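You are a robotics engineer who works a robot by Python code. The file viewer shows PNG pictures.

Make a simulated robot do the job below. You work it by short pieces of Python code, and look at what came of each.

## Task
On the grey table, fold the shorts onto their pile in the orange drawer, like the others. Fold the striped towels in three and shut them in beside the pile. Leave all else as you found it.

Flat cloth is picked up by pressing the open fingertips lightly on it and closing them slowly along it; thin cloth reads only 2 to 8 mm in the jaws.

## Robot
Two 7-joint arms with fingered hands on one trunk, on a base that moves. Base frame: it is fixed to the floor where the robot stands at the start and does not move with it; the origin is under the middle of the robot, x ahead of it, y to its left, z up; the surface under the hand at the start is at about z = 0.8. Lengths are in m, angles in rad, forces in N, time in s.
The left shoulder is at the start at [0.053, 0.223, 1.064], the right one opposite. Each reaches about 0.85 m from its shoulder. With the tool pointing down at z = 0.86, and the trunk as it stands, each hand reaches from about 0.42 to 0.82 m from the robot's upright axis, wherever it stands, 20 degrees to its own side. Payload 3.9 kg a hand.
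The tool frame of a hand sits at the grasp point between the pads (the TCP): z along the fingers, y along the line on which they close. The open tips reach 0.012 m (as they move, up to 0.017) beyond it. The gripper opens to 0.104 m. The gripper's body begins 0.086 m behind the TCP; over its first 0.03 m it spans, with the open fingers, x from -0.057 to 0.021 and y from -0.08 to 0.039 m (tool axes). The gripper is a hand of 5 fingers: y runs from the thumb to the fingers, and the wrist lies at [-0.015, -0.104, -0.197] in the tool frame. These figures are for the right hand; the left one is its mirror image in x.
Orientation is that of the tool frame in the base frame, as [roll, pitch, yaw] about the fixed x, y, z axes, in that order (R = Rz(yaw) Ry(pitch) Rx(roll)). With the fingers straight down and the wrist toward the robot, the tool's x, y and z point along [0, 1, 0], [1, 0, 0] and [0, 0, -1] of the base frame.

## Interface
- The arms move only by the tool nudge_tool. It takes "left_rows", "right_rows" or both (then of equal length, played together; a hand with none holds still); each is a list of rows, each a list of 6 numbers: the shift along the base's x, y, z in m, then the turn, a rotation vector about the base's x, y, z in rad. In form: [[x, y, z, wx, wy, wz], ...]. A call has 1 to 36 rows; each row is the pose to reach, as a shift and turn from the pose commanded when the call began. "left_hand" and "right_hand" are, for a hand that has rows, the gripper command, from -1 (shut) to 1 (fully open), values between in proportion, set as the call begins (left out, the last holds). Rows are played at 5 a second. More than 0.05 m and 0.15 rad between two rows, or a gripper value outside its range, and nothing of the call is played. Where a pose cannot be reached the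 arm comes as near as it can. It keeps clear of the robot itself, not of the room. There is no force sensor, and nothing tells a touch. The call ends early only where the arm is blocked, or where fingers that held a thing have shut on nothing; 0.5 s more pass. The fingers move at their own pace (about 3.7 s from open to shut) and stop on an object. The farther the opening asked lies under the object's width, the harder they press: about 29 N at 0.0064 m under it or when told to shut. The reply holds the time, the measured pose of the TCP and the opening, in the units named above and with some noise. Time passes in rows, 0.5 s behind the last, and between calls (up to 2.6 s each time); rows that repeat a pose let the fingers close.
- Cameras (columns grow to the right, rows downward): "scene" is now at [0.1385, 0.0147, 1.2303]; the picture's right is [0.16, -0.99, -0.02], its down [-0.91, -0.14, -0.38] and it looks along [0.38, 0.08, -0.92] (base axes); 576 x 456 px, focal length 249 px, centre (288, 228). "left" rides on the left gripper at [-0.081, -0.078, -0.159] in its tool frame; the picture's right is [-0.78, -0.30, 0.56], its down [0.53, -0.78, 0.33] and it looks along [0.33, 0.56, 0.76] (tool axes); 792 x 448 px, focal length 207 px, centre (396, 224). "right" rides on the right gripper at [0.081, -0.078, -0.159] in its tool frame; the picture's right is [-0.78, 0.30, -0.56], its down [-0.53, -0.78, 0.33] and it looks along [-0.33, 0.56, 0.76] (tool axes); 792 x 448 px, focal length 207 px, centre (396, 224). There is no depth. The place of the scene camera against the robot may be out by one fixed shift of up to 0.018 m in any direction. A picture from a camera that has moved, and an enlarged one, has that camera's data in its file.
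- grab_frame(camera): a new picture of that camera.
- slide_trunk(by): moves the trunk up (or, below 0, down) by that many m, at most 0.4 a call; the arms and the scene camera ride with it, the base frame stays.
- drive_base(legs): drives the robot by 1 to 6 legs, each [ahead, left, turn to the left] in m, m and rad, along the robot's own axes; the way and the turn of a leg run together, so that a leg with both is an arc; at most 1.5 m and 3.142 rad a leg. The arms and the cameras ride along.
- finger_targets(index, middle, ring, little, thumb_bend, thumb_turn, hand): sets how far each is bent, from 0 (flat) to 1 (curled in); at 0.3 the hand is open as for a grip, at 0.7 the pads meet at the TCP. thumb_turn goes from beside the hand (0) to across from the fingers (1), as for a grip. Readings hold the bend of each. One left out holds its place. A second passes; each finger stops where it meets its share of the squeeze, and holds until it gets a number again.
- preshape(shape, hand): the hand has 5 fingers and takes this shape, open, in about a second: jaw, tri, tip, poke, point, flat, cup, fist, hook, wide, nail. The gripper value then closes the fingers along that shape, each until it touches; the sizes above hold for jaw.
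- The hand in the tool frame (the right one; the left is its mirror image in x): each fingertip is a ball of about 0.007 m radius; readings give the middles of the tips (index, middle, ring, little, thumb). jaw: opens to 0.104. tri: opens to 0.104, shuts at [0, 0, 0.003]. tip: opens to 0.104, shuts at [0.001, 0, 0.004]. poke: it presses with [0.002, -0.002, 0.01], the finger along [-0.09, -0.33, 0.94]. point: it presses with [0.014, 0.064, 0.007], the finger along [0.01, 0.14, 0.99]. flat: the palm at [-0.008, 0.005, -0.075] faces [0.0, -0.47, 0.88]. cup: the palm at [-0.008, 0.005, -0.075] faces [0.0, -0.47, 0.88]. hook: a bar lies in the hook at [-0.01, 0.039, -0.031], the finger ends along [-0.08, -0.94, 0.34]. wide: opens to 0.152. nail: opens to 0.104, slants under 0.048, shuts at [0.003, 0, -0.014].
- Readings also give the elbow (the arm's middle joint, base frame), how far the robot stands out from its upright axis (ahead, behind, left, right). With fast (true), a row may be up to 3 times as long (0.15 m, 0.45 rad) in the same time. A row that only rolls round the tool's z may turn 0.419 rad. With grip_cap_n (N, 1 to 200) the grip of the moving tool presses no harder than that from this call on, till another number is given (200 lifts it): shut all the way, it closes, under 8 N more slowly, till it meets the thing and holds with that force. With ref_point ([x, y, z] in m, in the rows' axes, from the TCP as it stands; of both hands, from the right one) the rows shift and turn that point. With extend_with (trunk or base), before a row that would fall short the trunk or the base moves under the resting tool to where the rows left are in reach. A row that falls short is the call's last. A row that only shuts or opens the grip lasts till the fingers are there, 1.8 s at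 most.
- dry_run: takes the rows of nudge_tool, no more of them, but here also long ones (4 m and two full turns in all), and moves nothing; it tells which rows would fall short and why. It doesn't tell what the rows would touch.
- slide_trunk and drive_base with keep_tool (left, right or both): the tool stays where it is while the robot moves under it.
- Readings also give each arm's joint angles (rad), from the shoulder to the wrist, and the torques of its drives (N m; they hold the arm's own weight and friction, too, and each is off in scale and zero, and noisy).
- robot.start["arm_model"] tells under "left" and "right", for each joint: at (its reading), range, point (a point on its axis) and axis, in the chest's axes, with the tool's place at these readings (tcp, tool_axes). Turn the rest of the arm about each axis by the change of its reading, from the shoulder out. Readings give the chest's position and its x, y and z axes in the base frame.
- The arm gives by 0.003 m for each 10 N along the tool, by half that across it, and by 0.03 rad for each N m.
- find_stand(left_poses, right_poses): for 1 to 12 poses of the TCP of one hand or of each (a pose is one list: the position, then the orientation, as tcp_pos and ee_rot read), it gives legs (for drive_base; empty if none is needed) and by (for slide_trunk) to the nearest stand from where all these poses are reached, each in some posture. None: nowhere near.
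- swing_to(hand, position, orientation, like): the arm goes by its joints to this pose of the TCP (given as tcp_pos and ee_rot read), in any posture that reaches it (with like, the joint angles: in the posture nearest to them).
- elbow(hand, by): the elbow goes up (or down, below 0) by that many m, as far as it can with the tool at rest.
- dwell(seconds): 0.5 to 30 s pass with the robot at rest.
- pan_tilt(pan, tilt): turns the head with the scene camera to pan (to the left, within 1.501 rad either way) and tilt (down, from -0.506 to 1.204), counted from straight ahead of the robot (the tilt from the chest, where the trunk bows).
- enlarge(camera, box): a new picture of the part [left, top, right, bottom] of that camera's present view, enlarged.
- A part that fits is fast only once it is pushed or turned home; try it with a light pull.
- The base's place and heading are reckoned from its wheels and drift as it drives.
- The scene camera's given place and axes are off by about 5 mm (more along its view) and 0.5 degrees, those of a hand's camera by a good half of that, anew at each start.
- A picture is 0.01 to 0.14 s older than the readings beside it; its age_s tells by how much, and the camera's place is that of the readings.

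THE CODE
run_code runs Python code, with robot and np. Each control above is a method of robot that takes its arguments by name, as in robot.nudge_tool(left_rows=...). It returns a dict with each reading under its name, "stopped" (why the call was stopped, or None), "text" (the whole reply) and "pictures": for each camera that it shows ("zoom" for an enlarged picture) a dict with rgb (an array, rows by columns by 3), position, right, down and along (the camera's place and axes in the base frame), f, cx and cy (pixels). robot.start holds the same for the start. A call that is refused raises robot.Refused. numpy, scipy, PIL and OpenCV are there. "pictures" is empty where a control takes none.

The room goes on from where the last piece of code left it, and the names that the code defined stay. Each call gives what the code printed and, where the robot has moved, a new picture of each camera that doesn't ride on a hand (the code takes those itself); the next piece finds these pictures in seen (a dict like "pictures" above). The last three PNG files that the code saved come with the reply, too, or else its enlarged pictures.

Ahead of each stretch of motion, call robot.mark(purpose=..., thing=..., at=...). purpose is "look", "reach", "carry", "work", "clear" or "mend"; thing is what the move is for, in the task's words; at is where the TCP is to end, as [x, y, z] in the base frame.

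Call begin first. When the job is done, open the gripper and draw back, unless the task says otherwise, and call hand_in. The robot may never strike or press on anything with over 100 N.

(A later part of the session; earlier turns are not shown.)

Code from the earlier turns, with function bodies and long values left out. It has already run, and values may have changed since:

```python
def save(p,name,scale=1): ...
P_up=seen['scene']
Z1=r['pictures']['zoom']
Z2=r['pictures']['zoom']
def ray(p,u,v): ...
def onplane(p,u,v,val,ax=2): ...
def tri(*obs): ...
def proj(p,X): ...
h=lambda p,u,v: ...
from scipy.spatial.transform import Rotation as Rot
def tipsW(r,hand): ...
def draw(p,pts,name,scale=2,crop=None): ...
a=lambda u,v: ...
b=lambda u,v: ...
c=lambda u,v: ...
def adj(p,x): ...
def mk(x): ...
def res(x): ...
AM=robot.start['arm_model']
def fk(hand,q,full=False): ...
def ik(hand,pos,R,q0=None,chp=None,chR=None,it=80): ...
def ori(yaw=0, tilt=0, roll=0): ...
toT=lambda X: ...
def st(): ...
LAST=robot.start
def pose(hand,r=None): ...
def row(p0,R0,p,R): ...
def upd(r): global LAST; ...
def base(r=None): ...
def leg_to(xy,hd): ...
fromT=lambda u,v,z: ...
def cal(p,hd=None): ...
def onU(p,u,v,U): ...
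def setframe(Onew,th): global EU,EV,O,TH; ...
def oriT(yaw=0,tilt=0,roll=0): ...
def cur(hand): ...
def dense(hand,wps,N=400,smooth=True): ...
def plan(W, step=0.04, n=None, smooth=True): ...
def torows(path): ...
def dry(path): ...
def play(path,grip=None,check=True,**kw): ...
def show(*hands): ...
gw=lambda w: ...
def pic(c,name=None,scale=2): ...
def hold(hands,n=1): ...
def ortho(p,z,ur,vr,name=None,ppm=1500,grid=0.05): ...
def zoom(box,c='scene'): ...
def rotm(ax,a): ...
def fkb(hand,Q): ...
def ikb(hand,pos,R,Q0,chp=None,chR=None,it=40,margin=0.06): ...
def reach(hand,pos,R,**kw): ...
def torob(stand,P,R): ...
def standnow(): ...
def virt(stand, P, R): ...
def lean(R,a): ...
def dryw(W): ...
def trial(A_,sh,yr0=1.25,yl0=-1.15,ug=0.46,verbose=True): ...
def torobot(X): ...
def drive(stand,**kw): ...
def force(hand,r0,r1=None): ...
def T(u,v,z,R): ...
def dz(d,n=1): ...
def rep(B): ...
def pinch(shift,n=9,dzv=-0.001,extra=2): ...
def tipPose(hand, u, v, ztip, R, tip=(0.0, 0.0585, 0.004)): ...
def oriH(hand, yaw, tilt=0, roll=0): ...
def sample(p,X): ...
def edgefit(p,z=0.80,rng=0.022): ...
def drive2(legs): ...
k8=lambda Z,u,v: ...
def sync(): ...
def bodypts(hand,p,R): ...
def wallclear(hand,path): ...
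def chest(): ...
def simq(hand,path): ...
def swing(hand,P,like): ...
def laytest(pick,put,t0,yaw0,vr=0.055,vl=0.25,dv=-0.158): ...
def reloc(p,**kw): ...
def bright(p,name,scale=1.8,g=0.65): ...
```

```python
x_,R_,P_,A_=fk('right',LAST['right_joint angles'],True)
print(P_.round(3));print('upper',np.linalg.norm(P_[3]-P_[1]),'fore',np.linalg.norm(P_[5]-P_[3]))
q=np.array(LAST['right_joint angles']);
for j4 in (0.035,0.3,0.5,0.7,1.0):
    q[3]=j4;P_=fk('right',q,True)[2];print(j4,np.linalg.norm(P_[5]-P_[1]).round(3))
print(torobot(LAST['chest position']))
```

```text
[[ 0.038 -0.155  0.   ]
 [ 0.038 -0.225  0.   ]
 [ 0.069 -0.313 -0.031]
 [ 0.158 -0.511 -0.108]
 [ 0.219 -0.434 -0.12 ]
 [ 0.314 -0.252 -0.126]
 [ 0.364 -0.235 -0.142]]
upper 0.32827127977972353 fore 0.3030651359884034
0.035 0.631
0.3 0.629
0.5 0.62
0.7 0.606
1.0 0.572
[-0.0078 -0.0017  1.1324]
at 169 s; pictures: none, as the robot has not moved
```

```python
def summ(hand,path):
    o=simq(hand,path);Q=np.array([a[2] for a in o]);E=np.array([a[0] for a in o]);W=np.array([a[1] for a in o])
    return 'err %.4f'%max(a[3] for a in o),'qmin',Q.min(0).round(2),'qmax',Q.max(0).round(2),'elbow zmin %.3f'%E[:,2].min(),'wrist zmin %.3f'%W[:,2].min(),'qend',Q[-1].round(2)
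for v,yaw,tilt in [(-0.3,0.5,1.0),(-0.33,0.4,1.1),(-0.33,0.6,0.8),(-0.33,0.3,1.2),(-0.25,0.6,1.1),(-0.34,0.2,0.9)]:
    W=[T(-0.30,v+0.04,0.85,oriH('right',yaw,tilt-0.1,0.1)),T(-0.405,v,0.82,oriH('right',yaw,tilt,0.1)),T(-0.42,v,0.745,oriH('right',yaw,tilt,0.1)),T(-0.37,v,0.74,oriH('right',yaw,tilt,0.1)),T(-0.08,v,0.74,oriH('right',0.25,tilt,0.1))]
    path=plan({'right':W})
    print(v,yaw,tilt,len(path['right']),summ('right',path['right']));print(dry(path)[:400])
```

```text
-0.3 0.5 1.0 19 ('err 0.0000', 'qmin', array([-0.17,  0.99, -1.43,  1.53, -2.12, -1.48,  1.55]), 'qmax', array([ 0.62,  1.63, -1.04,  2.39, -0.3 , -0.63,  2.86]), 'elbow zmin 0.946', 'wrist zmin 0.757', 'qend', array([ 0.39,  0.99, -1.11,  1.53, -1.72, -0.79,  2.82]))
every row is in reach
-0.33 0.4 1.1 19 ('err 0.0000', 'qmin', array([-0.2 ,  0.98, -1.42,  1.4 , -2.08, -1.66,  1.58]), 'qmax', array([ 0.59,  1.59, -1.03,  2.36, -0.35, -0.67,  2.98]), 'elbow zmin 0.947', 'wrist zmin 0.735', 'qend', array([ 0.43,  0.98, -1.19,  1.4 , -1.81, -0.95,  2.98]))
every row is in reach
-0.33 0.6 0.8 19 ('err 0.0006', 'qmin', array([ 0.03,  1.14, -1.62,  1.61, -2.13, -1.3 ,  1.49]), 'qmax', array([ 0.67,  1.83, -1.05,  2.36, -0.19, -0.47,  2.98]), 'elbow zmin 1.000', 'wrist zmin 0.801', 'qend', array([ 0.63,  1.14, -1.37,  1.61, -1.49, -0.64,  2.79]))
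every row is in reach
-0.33 0.3 1.2 19 ('err 0.0018', 'qmin', array([-0.25,  0.95, -1.67,  1.32, -2.06, -1.77,  1.61]), 'qmax', array([ 0.71,  1.49, -1.04,  2.37, -0.4 , -0.73,  2.98]), 'elbow zmin 0.943', 'wrist zmin 0.713', 'qend', array([ 0.71,  0.95, -1.67,  1.32, -1.62, -1.26,  2.98]))
every row is in reach
-0.25 0.6 1.1 19 ('err 0.0000', 'qmin', array([-0.23,  0.84, -1.31,  1.51, -2.26, -1.42,  1.57]), 'qmax', array([ 0.59,  1.49, -1.01,  2.38, -0.36, -0.63,  2.85]), 'elbow zmin 0.906', 'wrist zmin 0.735', 'qend', array([ 0.31,  0.84, -1.01,  1.51, -1.81, -0.83,  2.75]))
every row is in reach
-0.34 0.2 0.9 20 ('err 0.0000', 'qmin', array([-0.13,  1.1 , -1.56,  1.54, -1.84, -1.6 ,  1.52]), 'qmax', array([ 0.65,  1.67, -1.08,  2.45, -0.25, -0.73,  2.91]), 'elbow zmin 0.982', 'wrist zmin 0.779', 'qend', array([ 0.5 ,  1.1 , -1.24,  1.54, -1.66, -0.73,  2.91]))
every row is in reach
at 169 s; pictures: scene
```

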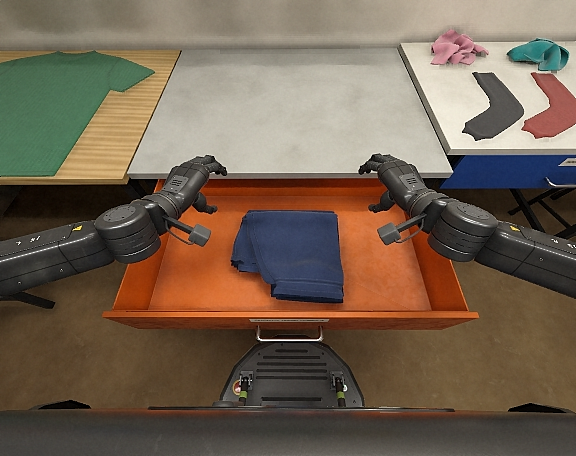

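```python
x_,R_,P_,A_=fk('right',LAST['right_joint angles'],True)
print('j7 axis in tool',(R_.T@A_[6]).round(3),'wrist in tool',(R_.T@(P_[5]-x_)).round(3))
def chest(stand,zc):
    k=(1.1324-zc)/(1.1324-1.0696);pitch=0.076+0.075*k;x=-0.008+0.0225*k
    Rz=Rot.from_euler('z',TH+stand[2]).as_matrix()
    return fromT(stand[0],stand[1],zc)+Rz@np.array([x,0,0]),Rz@Rot.from_euler('y',pitch).as_matrix()
def allik(hand,P,stand,zc,N=400,seed=0):
    rg=np.array(AM[hand]['range']);rs=np.random.RandomState(seed);Q0=rs.uniform(rg[:,0],rg[:,1],(N,7))
    Q0[:,:4]=np.array([1.0,0.7,-0.8,1.3])+rs.randn(N,4)*[0.6,0.5,0.9,0.3];Q0=np.clip(Q0,rg[:,0]+.06,rg[:,1]-.06)
    chp,chR=chest(stand,zc);Q,e,J=ikb(hand,[P[0]]*N,[P[1]]*N,Q0,chp,chR,it=80)
    ok=e<1e-3;return Q[ok],np.array([toT(j[3]) for j in J[ok]]),np.array([toT(j[5]) for j in J[ok]])
def listik(hand,P,stand,zc,n=8):
    Q,E,W=allik(hand,P,stand,zc)
    if not len(Q): print('none');return
    print('wrist',W[0].round(3))
    for sg in (-1,1):
        m=(Q[:,5]*sg>0)&(E[:,2]>0.86);Qs=Q[m];Es=E[m]
        if not len(Qs):continue
        o=np.argsort(Es[:,2]);o=o[np.unique(np.round(np.linspace(0,len(o)-1,n)).astype(int))]
        for i in o: print('  ',Qs[i].round(2),'elbow',Es[i].round(2))
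def RG(hand,tilt,rho=0.2,psi=0.05): return lean(oriH(hand,psi,0,rho),tilt)
print('rail');listik('right',T(0.49,-0.085,1.085,RG('right',2.1)),(-0.2,0,0),1.06)
print('hang');listik('right',T(0.40,-0.085,1.25,RG('right',1.0)),(-0.38,0,0),1.06)
print('down');listik('right',T(0.2,-0.085,0.83,RG('right',0)),(-0.38,0,0),1.06)
```

```text
j7 axis in tool [0.    0.602 0.799] wrist in tool [-0.015 -0.104 -0.197]
rail
wrist [ 0.377 -0.144  0.901]
   [ 1.05  0.24 -0.76  1.16 -2.39 -0.96  2.69] elbow [ 0.11 -0.29  0.86]
   [ 1.1   0.29 -0.89  1.16 -2.24 -1.02  2.63] elbow [ 0.12 -0.3   0.88]
   [ 1.16  0.33 -1.01  1.16 -2.12 -1.07  2.58] elbow [ 0.13 -0.31  0.89]
   [ 1.21  0.36 -1.12  1.16 -2.01 -1.13  2.55] elbow [ 0.13 -0.32  0.91]
   [ 1.34  0.4  -1.36  1.16 -1.8  -1.25  2.5 ] elbow [ 0.14 -0.33  0.94]
   [ 1.44  0.41 -1.55  1.16 -1.65 -1.35  2.49] elbow [ 0.15 -0.34  0.96]
   [ 1.69  0.36 -2.03  1.16 -1.28 -1.61  2.51] elbow [ 0.17 -0.32  1.03]
   [ 1.89  0.19 -2.5   1.16 -0.86 -1.85  2.65] elbow [ 0.18 -0.28  1.09]
   [ 1.04  0.23 -0.74  1.16  0.73  0.95 -0.44] elbow [ 0.11 -0.29  0.86]
   [ 1.08  0.28 -0.84  1.16  0.85  1.   -0.49] elbow [ 0.12 -0.3   0.87]
   [ 1.15  0.32 -0.99  1.16  1.01  1.06 -0.55] elbow [ 0.13 -0.31  0.89]
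   [ 1.23  0.37 -1.17  1.16  1.17  1.15 -0.6 ] elbow [ 0.13 -0.33  0.91]
   [ 1.33  0.4  -1.36  1.16  1.33  1.25 -0.64] elbow [ 0.14 -0.33  0.94]
   [ 1.41  0.41 -1.5   1.16  1.45  1.32 -0.65] elbow [ 0.15 -0.34  0.96]
   [ 1.57  0.39 -1.81  1.16  1.68  1.49 -0.65] elbow [ 0.16 -0.33  1.  ]
   [ 1.88  0.2  -2.49  1.16  2.27  1.84 -0.5 ] elbow [ 0.18 -0.28  1.09]
hang
wrist [ 0.185 -0.144  1.267]
   [ 1.6  -0.16 -0.01  1.1   0.04 -0.89  0.03] elbow [-0.   -0.17  1.03]
   [ 1.61 -0.29  0.21  1.1  -0.06 -0.89 -0.14] elbow [-0.01 -0.14  1.03]
   [ 1.66  0.1  -0.49  1.1   0.25 -0.85  0.42] elbow [ 0.   -0.25  1.05]
   [ 1.74  0.22 -0.74  1.1   0.35 -0.8   0.61] elbow [-0.   -0.28  1.07]
   [ 1.88  0.32 -1.07  1.1   0.46 -0.73  0.85] elbow [-0.01 -0.31  1.11]
   [ 2.02  0.37 -1.36  1.1   0.54 -0.66  1.06] elbow [-0.03 -0.33  1.15]
   [ 2.3   0.35 -1.92  1.1   0.61 -0.5   1.51] elbow [-0.06 -0.32  1.22]
   [ 2.55  0.17 -2.51  1.1   0.47 -0.32  2.21] elbow [-0.09 -0.27  1.28]
   [ 1.73  0.2  -0.7   1.1  -2.8   0.81 -2.56] elbow [-0.   -0.28  1.07]
   [ 1.73  0.21 -0.72  1.1  -2.8   0.81 -2.55] elbow [-0.   -0.28  1.07]
   [ 1.76  0.23 -0.78  1.1  -2.77  0.8  -2.5 ] elbow [-0.   -0.29  1.08]
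   [ 1.89  0.33 -1.09  1.1  -2.67  0.73 -2.27] elbow [-0.01 -0.31  1.11]
   [ 2.05  0.38 -1.42  1.1  -2.59  0.64 -2.03] elbow [-0.03 -0.33  1.16]
   [ 2.22  0.37 -1.75  1.1  -2.54  0.55 -1.78] elbow [-0.05 -0.33  1.2 ]
   [ 2.49  0.24 -2.35  1.1  -2.59  0.37 -1.17] elbow [-0.08 -0.29  1.27]
   [ 2.55  0.17 -2.51  1.1  -2.67  0.32 -0.94] elbow [-0.09 -0.27  1.28]
down
wrist [ 0.098 -0.144  1.02 ]
   [ 1.01  0.36 -0.66  1.77  0.56 -1.57  0.78] elbow [-0.08 -0.33  0.86]
   [ 1.13  0.48 -0.85  1.77  0.68 -1.48  0.91] elbow [-0.07 -0.36  0.9 ]
   [ 1.22  0.54 -0.98  1.77  0.75 -1.41  1.  ] elbow [-0.07 -0.38  0.92]
   [ 1.37  0.61 -1.19  1.77  0.84 -1.3   1.11] elbow [-0.06 -0.4   0.96]
   [ 1.59  0.65 -1.49  1.77  0.94 -1.14  1.24] elbow [-0.05 -0.41  1.02]
   [ 1.78  0.64 -1.73  1.77  1.01 -1.01  1.34] elbow [-0.05 -0.41  1.06]
   [ 2.2   0.46 -2.33  1.77  1.15 -0.62  1.62] elbow [-0.05 -0.36  1.18]
   [ 2.31  0.35 -2.51  1.77  1.17 -0.47  1.74] elbow [-0.05 -0.33  1.21]
   [ 1.02  0.37 -0.67  1.77 -2.57  1.57 -2.35] elbow [-0.08 -0.33  0.86]
   [ 1.12  0.47 -0.83  1.77 -2.47  1.49 -2.24] elbow [-0.07 -0.36  0.89]
   [ 1.28  0.57 -1.07  1.77 -2.35  1.36 -2.1 ] elbow [-0.06 -0.39  0.94]
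   [ 1.47  0.63 -1.33  1.77 -2.25  1.23 -1.97] elbow [-0.06 -0.4   0.99]
   [ 1.82  0.63 -1.79  1.77 -2.11  0.98 -1.78] elbow [-0.05 -0.4   1.07]
   [ 2.3   0.36 -2.49  1.77 -1.97  0.49 -1.41] elbow [-0.05 -0.33  1.21]
   [ 2.31  0.35 -2.51  1.77 -1.97  0.47 -1.4 ] elbow [-0.05 -0.33  1.21]
   [ 2.31  0.35 -2.51  1.77 -1.97  0.47 -1.4 ] elbow [-0.05 -0.33  1.21]
at 169 s; pictures: none, as the robot has not moved
```

```python
v=-0.29
W=[T(-0.30,v+0.04,0.86,oriH('right',0.5,0.85,0.1)),T(-0.41,v,0.83,oriH('right',0.5,0.95,0.1)),T(-0.425,v,0.745,oriH('right',0.45,1.0,0.1))]
path=plan({'right':W});print(wallclear('right',path['right']),summ('right',path['right']))
robot.mark(purpose='reach',thing='orange drawer',at=list(map(float,W[-1][0])))
r=play(path,{'right':-1});show('right');print(LAST['right_joint angles'],toT(np.array(LAST['right_elbow'])))
print(np.array([toT(t) for t in tipsW(LAST,'right')]).round(3))
W=[T(-0.37,v,0.738,oriH('right',0.35,1.0,0.1)),T(-0.25,v,0.735,oriH('right',0.25,1.0,0.1)),T(-0.03,v,0.735,oriH('right',0.2,1.05,0.1))]
path2=plan({'right':W},step=0.035);print(summ('right',path2['right']),dry(path2))
p=pic('right','r.png',1.4)
```

```text
{'wrist': np.float64(0.106), 'cam': np.float64(0.137), 'thumb': np.float64(0.034), 'thumbbase': np.float64(0.069), 'heel': np.float64(0.092)} ('err 0.0000', 'qmin', array([-0.15,  1.23, -1.49,  1.86, -2.08, -1.51,  1.52]), 'qmax', array([ 0.64,  1.68, -1.05,  2.42, -0.27, -0.64,  2.7 ]), 'elbow zmin 1.028', 'wrist zmin 0.762', 'qend', array([-0.15,  1.31, -1.48,  1.86, -2.08, -1.51,  2.7 ]))
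right T [-0.4247 -0.29    0.7445] err [ 0.0003 -0.     -0.0005] rot [ 0.003 -0.001 -0.   ] w 0.0 tq [-0.1, 11.79, 0.17, 3.34, -0.64, -1.03, 0.05]
[-0.113, 1.316, -1.52, 1.857, -2.073, -1.515, 2.704] [-0.5811 -0.5398  1.029 ]
[[-0.422 -0.283  0.746]
 [-0.417 -0.298  0.744]
 [-0.411 -0.314  0.745]
 [-0.393 -0.327  0.783]
 [-0.426 -0.29   0.738]]
('err 0.0000', 'qmin', array([-0.07,  0.85, -1.48,  1.35, -1.99, -1.46,  2.66]), 'qmax', array([ 0.54,  1.29, -1.21,  1.89, -1.64, -0.83,  2.82]), 'elbow zmin 0.927', 'wrist zmin 0.741', 'qend', array([ 0.54,  0.85, -1.21,  1.35, -1.67, -0.83,  2.82])) every row is in reach
at 172 s; pictures: scene, r.png
```

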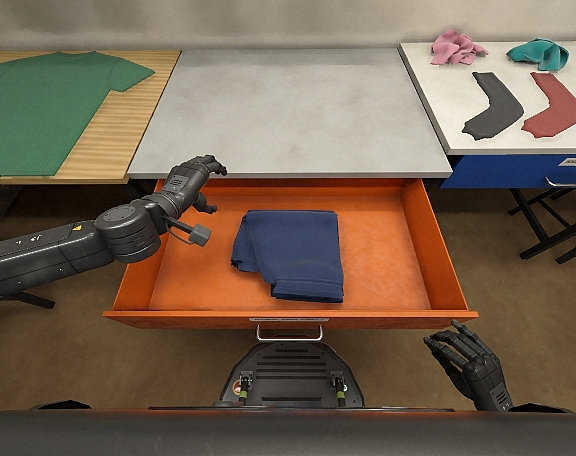

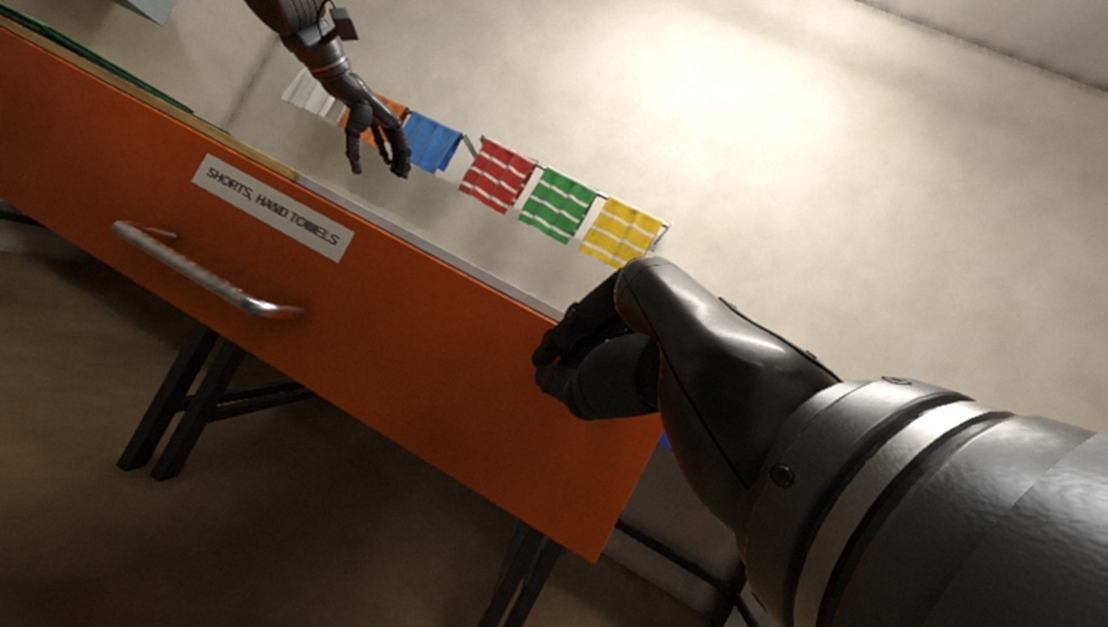

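```python
r=robot.grab_frame(camera='right');print(r.get('right_bend'),r.get('right_fingertips'));print(LAST['right_bend'],LAST['right_fingertips'])
z=zoom([330,130,560,330],'right');bright(z,'r.png',1.2)
```

```text
None None
[0.7, 0.71, 0.71, 0.46, 0.71, 1.0] [[0.0049, 0.0039, 0.0041], [-0.0109, 0.0021, 0.0026], [-0.0274, 0.0041, -0.0002], [-0.0433, 0.0428, -0.0127], [0.0003, -0.0059, 0.0022]]
at 172 s; pictures: r.png
```

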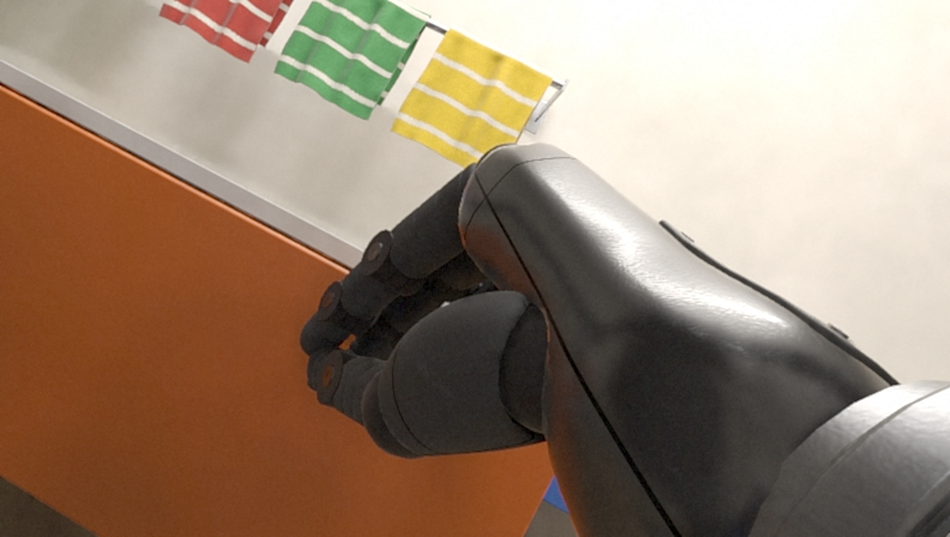

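```python
robot.mark(purpose='work',thing='orange drawer',at=list(map(float,fromT(-0.03,v,0.73))))
r=upd(robot.finger_targets(hand='right',little=0.72));print(r['right_bend'],r['right_fingertips'])
B0=LAST
if r['right_bend'][3]>0.6:
    W=[T(-0.37,v,0.733,oriH('right',0.35,1.0,0.1)),T(-0.25,v,0.73,oriH('right',0.25,1.0,0.1)),T(-0.03,v,0.73,oriH('right',0.2,1.05,0.1))]
    path2=plan({'right':W},step=0.033)
    r=play(path2);show('right');print(r['right_bend'],np.array([toT(t) for t in tipsW(LAST,'right')]).round(3))
    p=pic('right','r.png',1.2)
```

```text
[0.7, 0.71, 0.71, 0.71, 0.7, 1.0] [[0.0049, 0.0039, 0.0041], [-0.0108, 0.002, 0.0045], [-0.0274, 0.0041, -0.0002], [-0.0413, 0.006, -0.0133], [-0.0001, -0.0068, 0.0023]]
right T [-0.0274 -0.2894  0.73  ] err [0.0027 0.0002 0.    ] rot [-0.004  0.     0.002] w 0.0 tq [9.19, 8.69, 5.36, 2.7, -0.32, -1.07, -0.05]
[0.7, 0.71, 0.71, 0.72, 0.7, 1.0] [[-0.023 -0.284  0.732]
 [-0.02  -0.299  0.728]
 [-0.02  -0.317  0.73 ]
 [-0.029 -0.333  0.738]
 [-0.029 -0.289  0.723]]
at 176 s; pictures: scene, r.png
```

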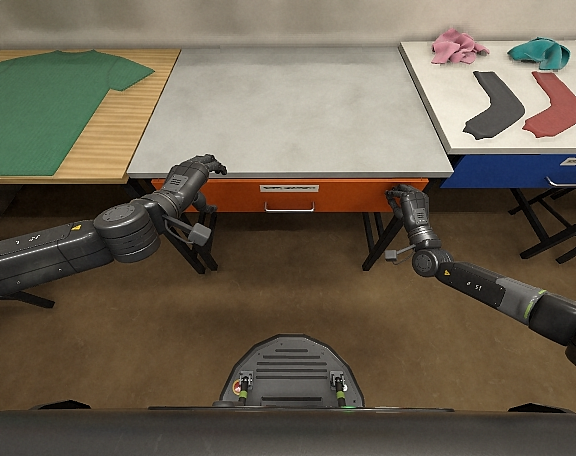

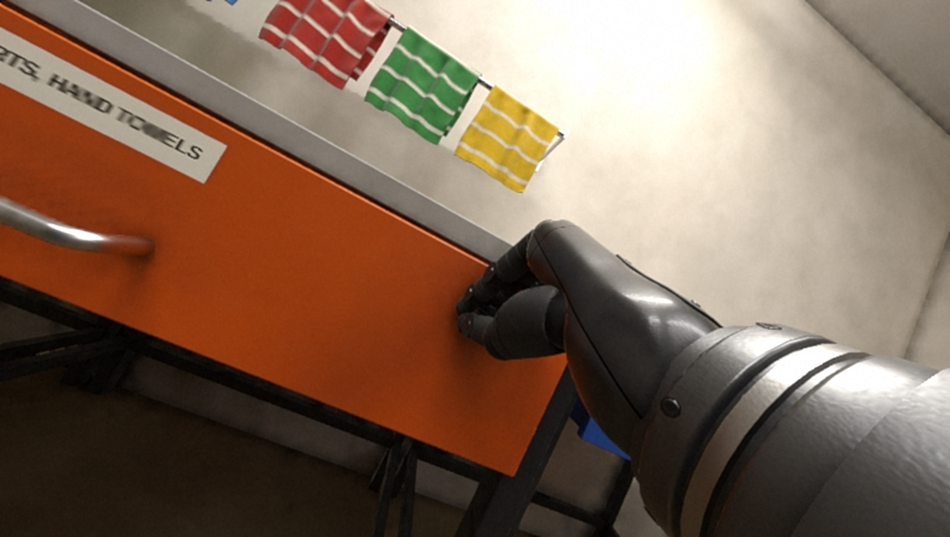

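```python
S15=pic('scene');reloc(S15)
z=zoom([120,160,460,300]);bright(z,'z.png',2,0.5);print(z['rgb'].shape);Z15=z
ortho(S15,0.0,(-0.5,0.7),(-0.8,0.8),'o.png',ppm=700,grid=0.1)
R15=pic('right');L15=pic('left','l.png',1.5)
```

```text
front n 35 du -0.0009 slope -0.0008 left 19 -0.0001 right 19 -0.0057
stand [-0.5919 -0.003  -0.0023]
(456, 576, 3)
at 176 s; pictures: z.png, o.png, l.png
```

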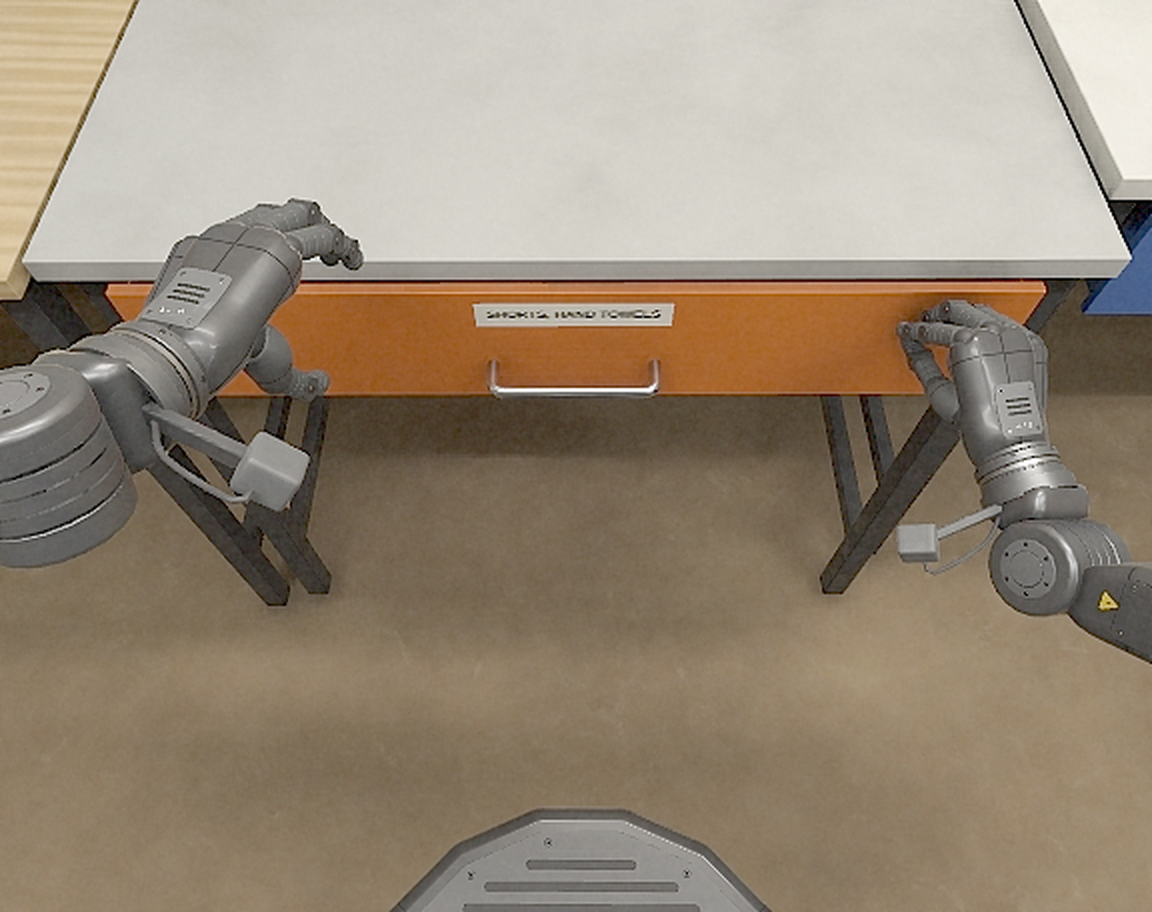

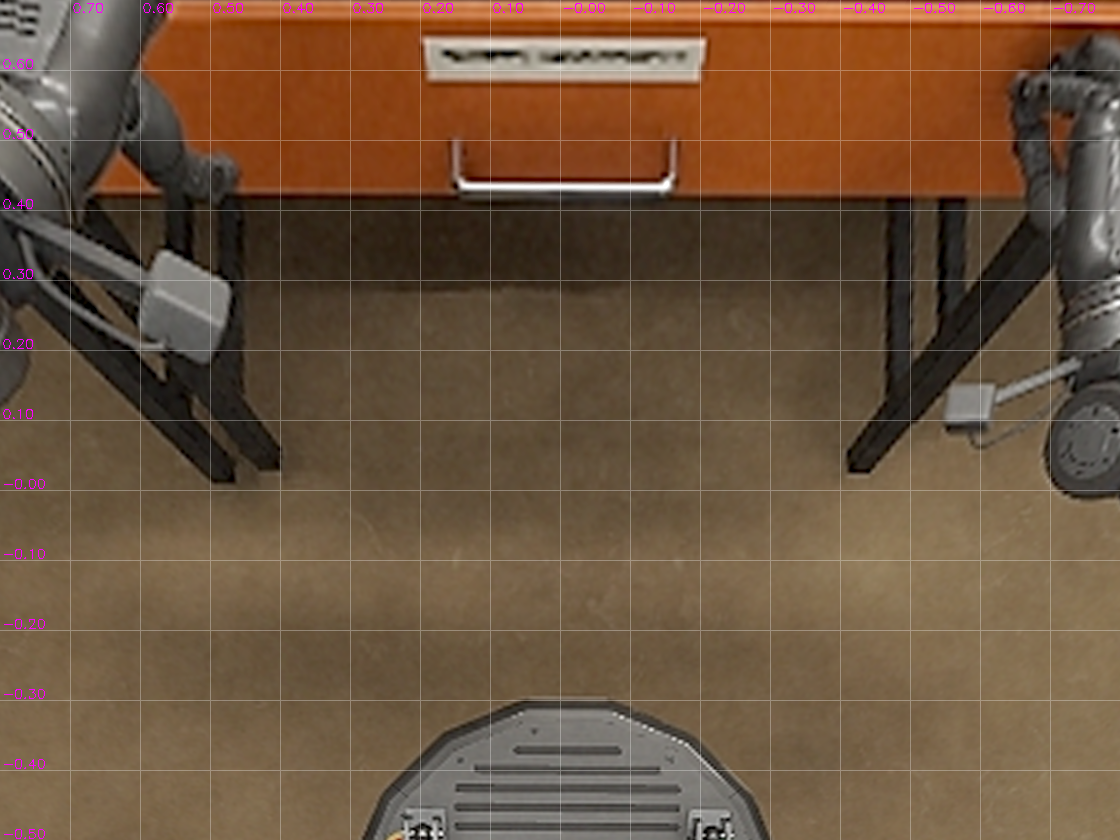

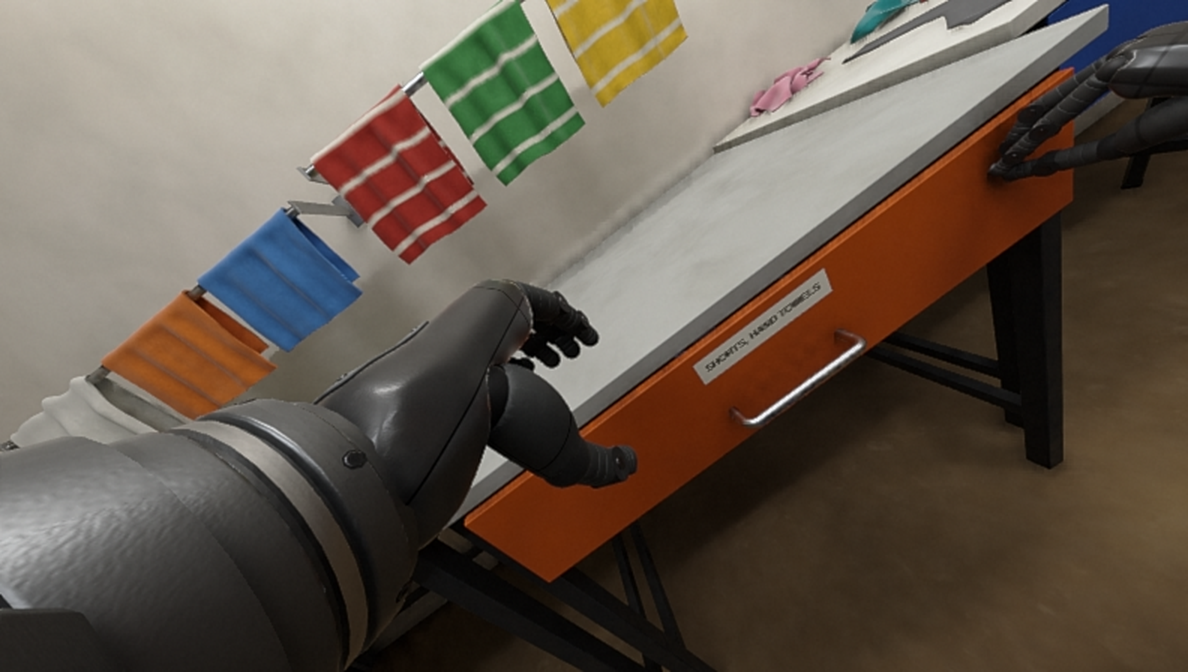

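```python
st=standnow()
WR=[T(-0.085,-0.285,0.765,oriH('right',0.2,1.05,0.1)),T(-0.10,-0.24,0.92,RG('right',1.25)),T(-0.01,-0.167,1.13,RG('right',1.8))]
WL=[T(-0.115,0.15,0.90,oriH('left',0.27,0.7,0.08)),T(-0.09,0.10,0.99,RG('left',1.15)),T(-0.01,0.005,1.13,RG('left',1.8))]
path=plan({'right':WR,'left':WL});print(len(path['right']))
for h_ in path: print(summ(h_,path[h_]))
print(dry(path))
for a in simq('left',path['left']):print(a[0].round(2),a[2].round(2))
```

```text
12
('err 0.0000', 'qmin', array([ 0.41,  0.76, -1.18,  1.55, -1.62, -0.96,  2.15]), 'qmax', array([ 0.85,  1.12, -0.96,  2.11, -1.39, -0.87,  2.72]), 'elbow zmin 0.940', 'wrist zmin 0.755', 'qend', array([ 0.85,  0.76, -0.96,  1.84, -1.62, -0.87,  2.22]))
('err 0.0000', 'qmin', array([ 0.79,  0.43, -1.28,  1.73, -1.48, -1.1 ,  1.53]), 'qmax', array([ 1.03,  1.11, -1.21,  2.33, -0.22, -0.86,  1.9 ]), 'elbow zmin 0.943', 'wrist zmin 0.975', 'qend', array([ 1.03,  0.43, -1.22,  1.73, -1.48, -1.03,  1.9 ]))
every row is in reach
[-0.44  0.5   1.02] [ 0.87  1.11 -1.28  2.3  -0.22 -0.86  1.53]
[-0.44  0.5   1.01] [ 0.84  1.08 -1.26  2.32 -0.35 -0.92  1.58]
[-0.43  0.49  1.  ] [ 0.81  1.03 -1.24  2.33 -0.48 -0.98  1.6 ]
[-0.42  0.48  0.98] [ 0.8   0.97 -1.23  2.32 -0.61 -1.03  1.61]
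[-0.41  0.46  0.97] [ 0.79  0.9  -1.22  2.3  -0.72 -1.07  1.61]
[-0.4   0.44  0.96] [ 0.8   0.83 -1.22  2.26 -0.84 -1.1   1.61]
[-0.39  0.43  0.95] [ 0.82  0.77 -1.22  2.21 -0.94 -1.09  1.63]
[-0.37  0.41  0.95] [ 0.84  0.7  -1.21  2.15 -1.04 -1.07  1.65]
[-0.36  0.4   0.94] [ 0.88  0.64 -1.21  2.07 -1.15 -1.05  1.69]
[-0.34  0.38  0.94] [ 0.92  0.57 -1.21  1.97 -1.26 -1.04  1.74]
[-0.32  0.36  0.95] [ 0.97  0.5  -1.21  1.86 -1.37 -1.02  1.81]
[-0.31  0.33  0.96] [ 1.03  0.43 -1.22  1.73 -1.48 -1.03  1.9 ]
at 176 s; pictures: scene
```

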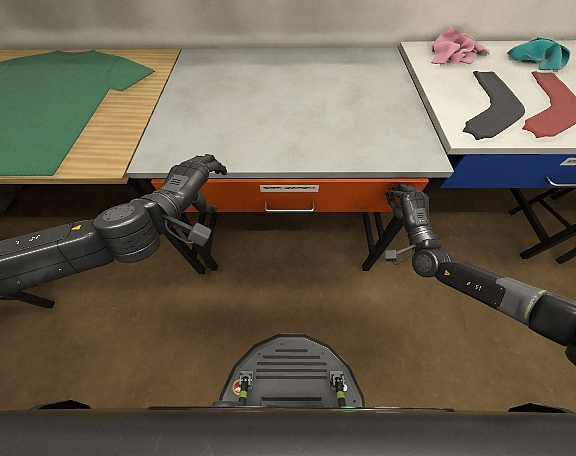

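```python
WR=[T(-0.085,-0.285,0.765,oriH('right',0.2,1.05,0.1)),T(-0.09,-0.24,0.92,RG('right',1.25)),T(0.01,-0.18,1.12,RG('right',1.75))]
WL=[T(-0.115,0.15,0.90,oriH('left',0.27,0.7,0.08)),T(-0.08,0.10,0.99,RG('left',1.15)),T(0.01,-0.005,1.12,RG('left',1.75))]
path=plan({'right':WR,'left':WL})
robot.mark(purpose='reach',thing='striped towel (yellow)',at=list(map(float,fromT(0.49,-0.352,1.085))))
r=play(path,{'right':gw(0.075),'left':gw(0.075)})
r=upd(robot.slide_trunk(by=-0.04));sync()
r=upd(robot.pan_tilt(pan=0,tilt=0.52))
show()
for h_ in ('left','right'):print(h_,LAST[h_+'_joint angles'],toT(np.array(LAST[h_+'_elbow'])).round(3),LAST[h_+'_bend'])
print(torobot(LAST['chest position']),LAST['chest axes'])
S16=pic('scene','s.png')
```

```text
left T [ 0.0109 -0.0052  1.0788] err [ 0.0007 -0.0001 -0.0007] rot [ 0.001 -0.001 -0.001] w 0.0737 tq [13.37, -1.03, 4.79, 5.35, -0.63, -0.3, 0.04]
right T [ 0.0117 -0.1792  1.0784] err [ 0.001  -0.0002 -0.0005] rot [0. 0. 0.] w 0.0749 tq [12.27, 5.78, 5.55, 4.2, -0.4, -0.64, 0.06]
left [0.834, 0.269, -0.89, 1.719, -1.648, -0.726, 1.852] [-0.328  0.29   0.851] [0.41, 0.41, 0.41, 0.41, 0.42, 0.99]
right [0.724, 0.682, -0.702, 1.847, -1.698, -0.661, 2.234] [-0.388 -0.425  0.878] [0.42, 0.41, 0.41, 0.44, 0.41, 0.99]
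[ 0.0069 -0.0027  1.09  ] [[0.9802, -0.1543, -0.1244], [0.1556, 0.9878, 0.0008], [0.1228, -0.0202, 0.9922]]
at 182 s; pictures: scene, s.png
```

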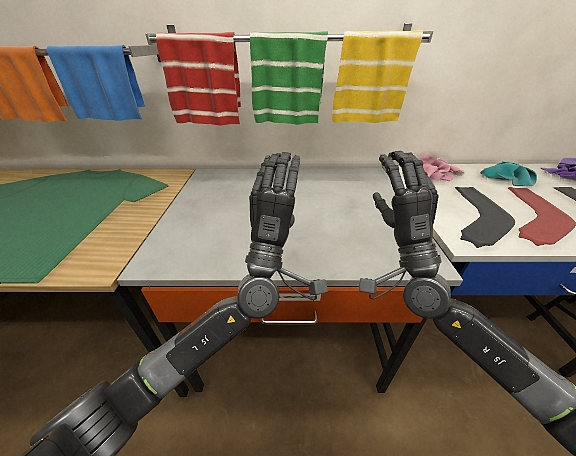

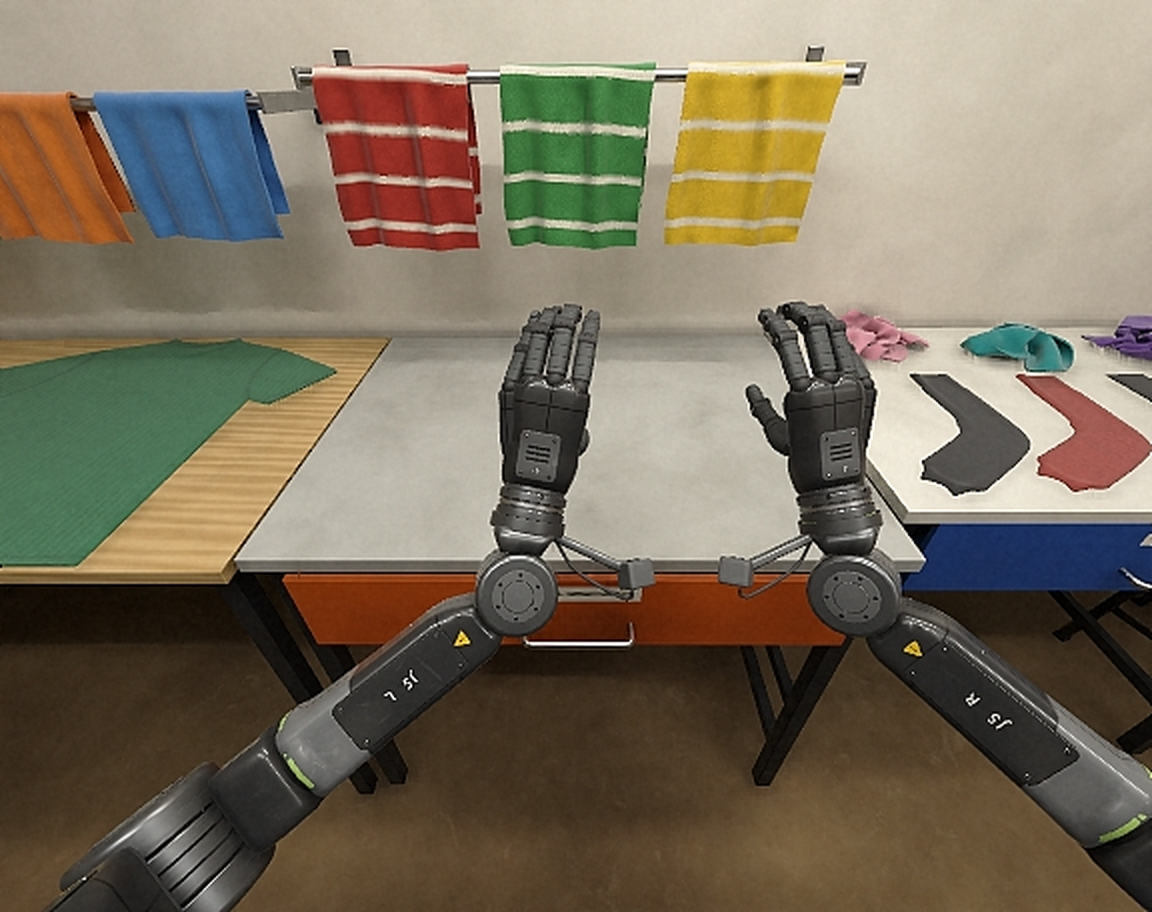

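```python
r=upd(robot.elbow(hand='left',by=0.11));r=upd(robot.elbow(hand='right',by=0.09))
for h_ in ('left','right'):print(h_,LAST[h_+'_joint angles'],toT(np.array(LAST[h_+'_elbow'])).round(3))
if min(LAST['left_elbow'][2],LAST['right_elbow'][2])>0.92:
    r=drive((-0.22,-0.175,0));show()
    S17=pic('scene','s.png');L17=pic('left','l.png');R17=pic('right','r.png')
    for h_ in ('left','right'):print(h_,LAST[h_+'_joint angles'],toT(np.array(LAST[h_+'_elbow'])).round(3))
```

```text
left [1.267, 0.44, -1.468, 1.719, -1.299, -1.199, 1.909] [-0.268  0.338  0.962]
right [1.1, 0.866, -1.243, 1.845, -1.457, -1.016, 2.236] [-0.357 -0.466  0.964]
leg [ 0.372 -0.171  0.004] stand [-0.2355 -0.1767 -0.0083]
left T [ 0.371  -0.1771  1.0782] err [0. 0. 0.] rot [0. 0. 0.] w 0.0737 tq [14.42, 0.75, 6.92, 3.33, -0.83, -0.41, 0.01]
right T [ 0.3715 -0.3511  1.0779] err [0. 0. 0.] rot [0. 0. 0.] w 0.0749 tq [12.62, 4.59, 7.07, 2.89, -0.49, -0.64, -0.02]
left [1.267, 0.443, -1.468, 1.73, -1.299, -1.201, 1.904] [0.091 0.169 0.962]
right [1.098, 0.869, -1.241, 1.855, -1.456, -1.014, 2.227] [ 0.    -0.637  0.965]
at 188 s; pictures: scene, s.png, l.png, r.png
```

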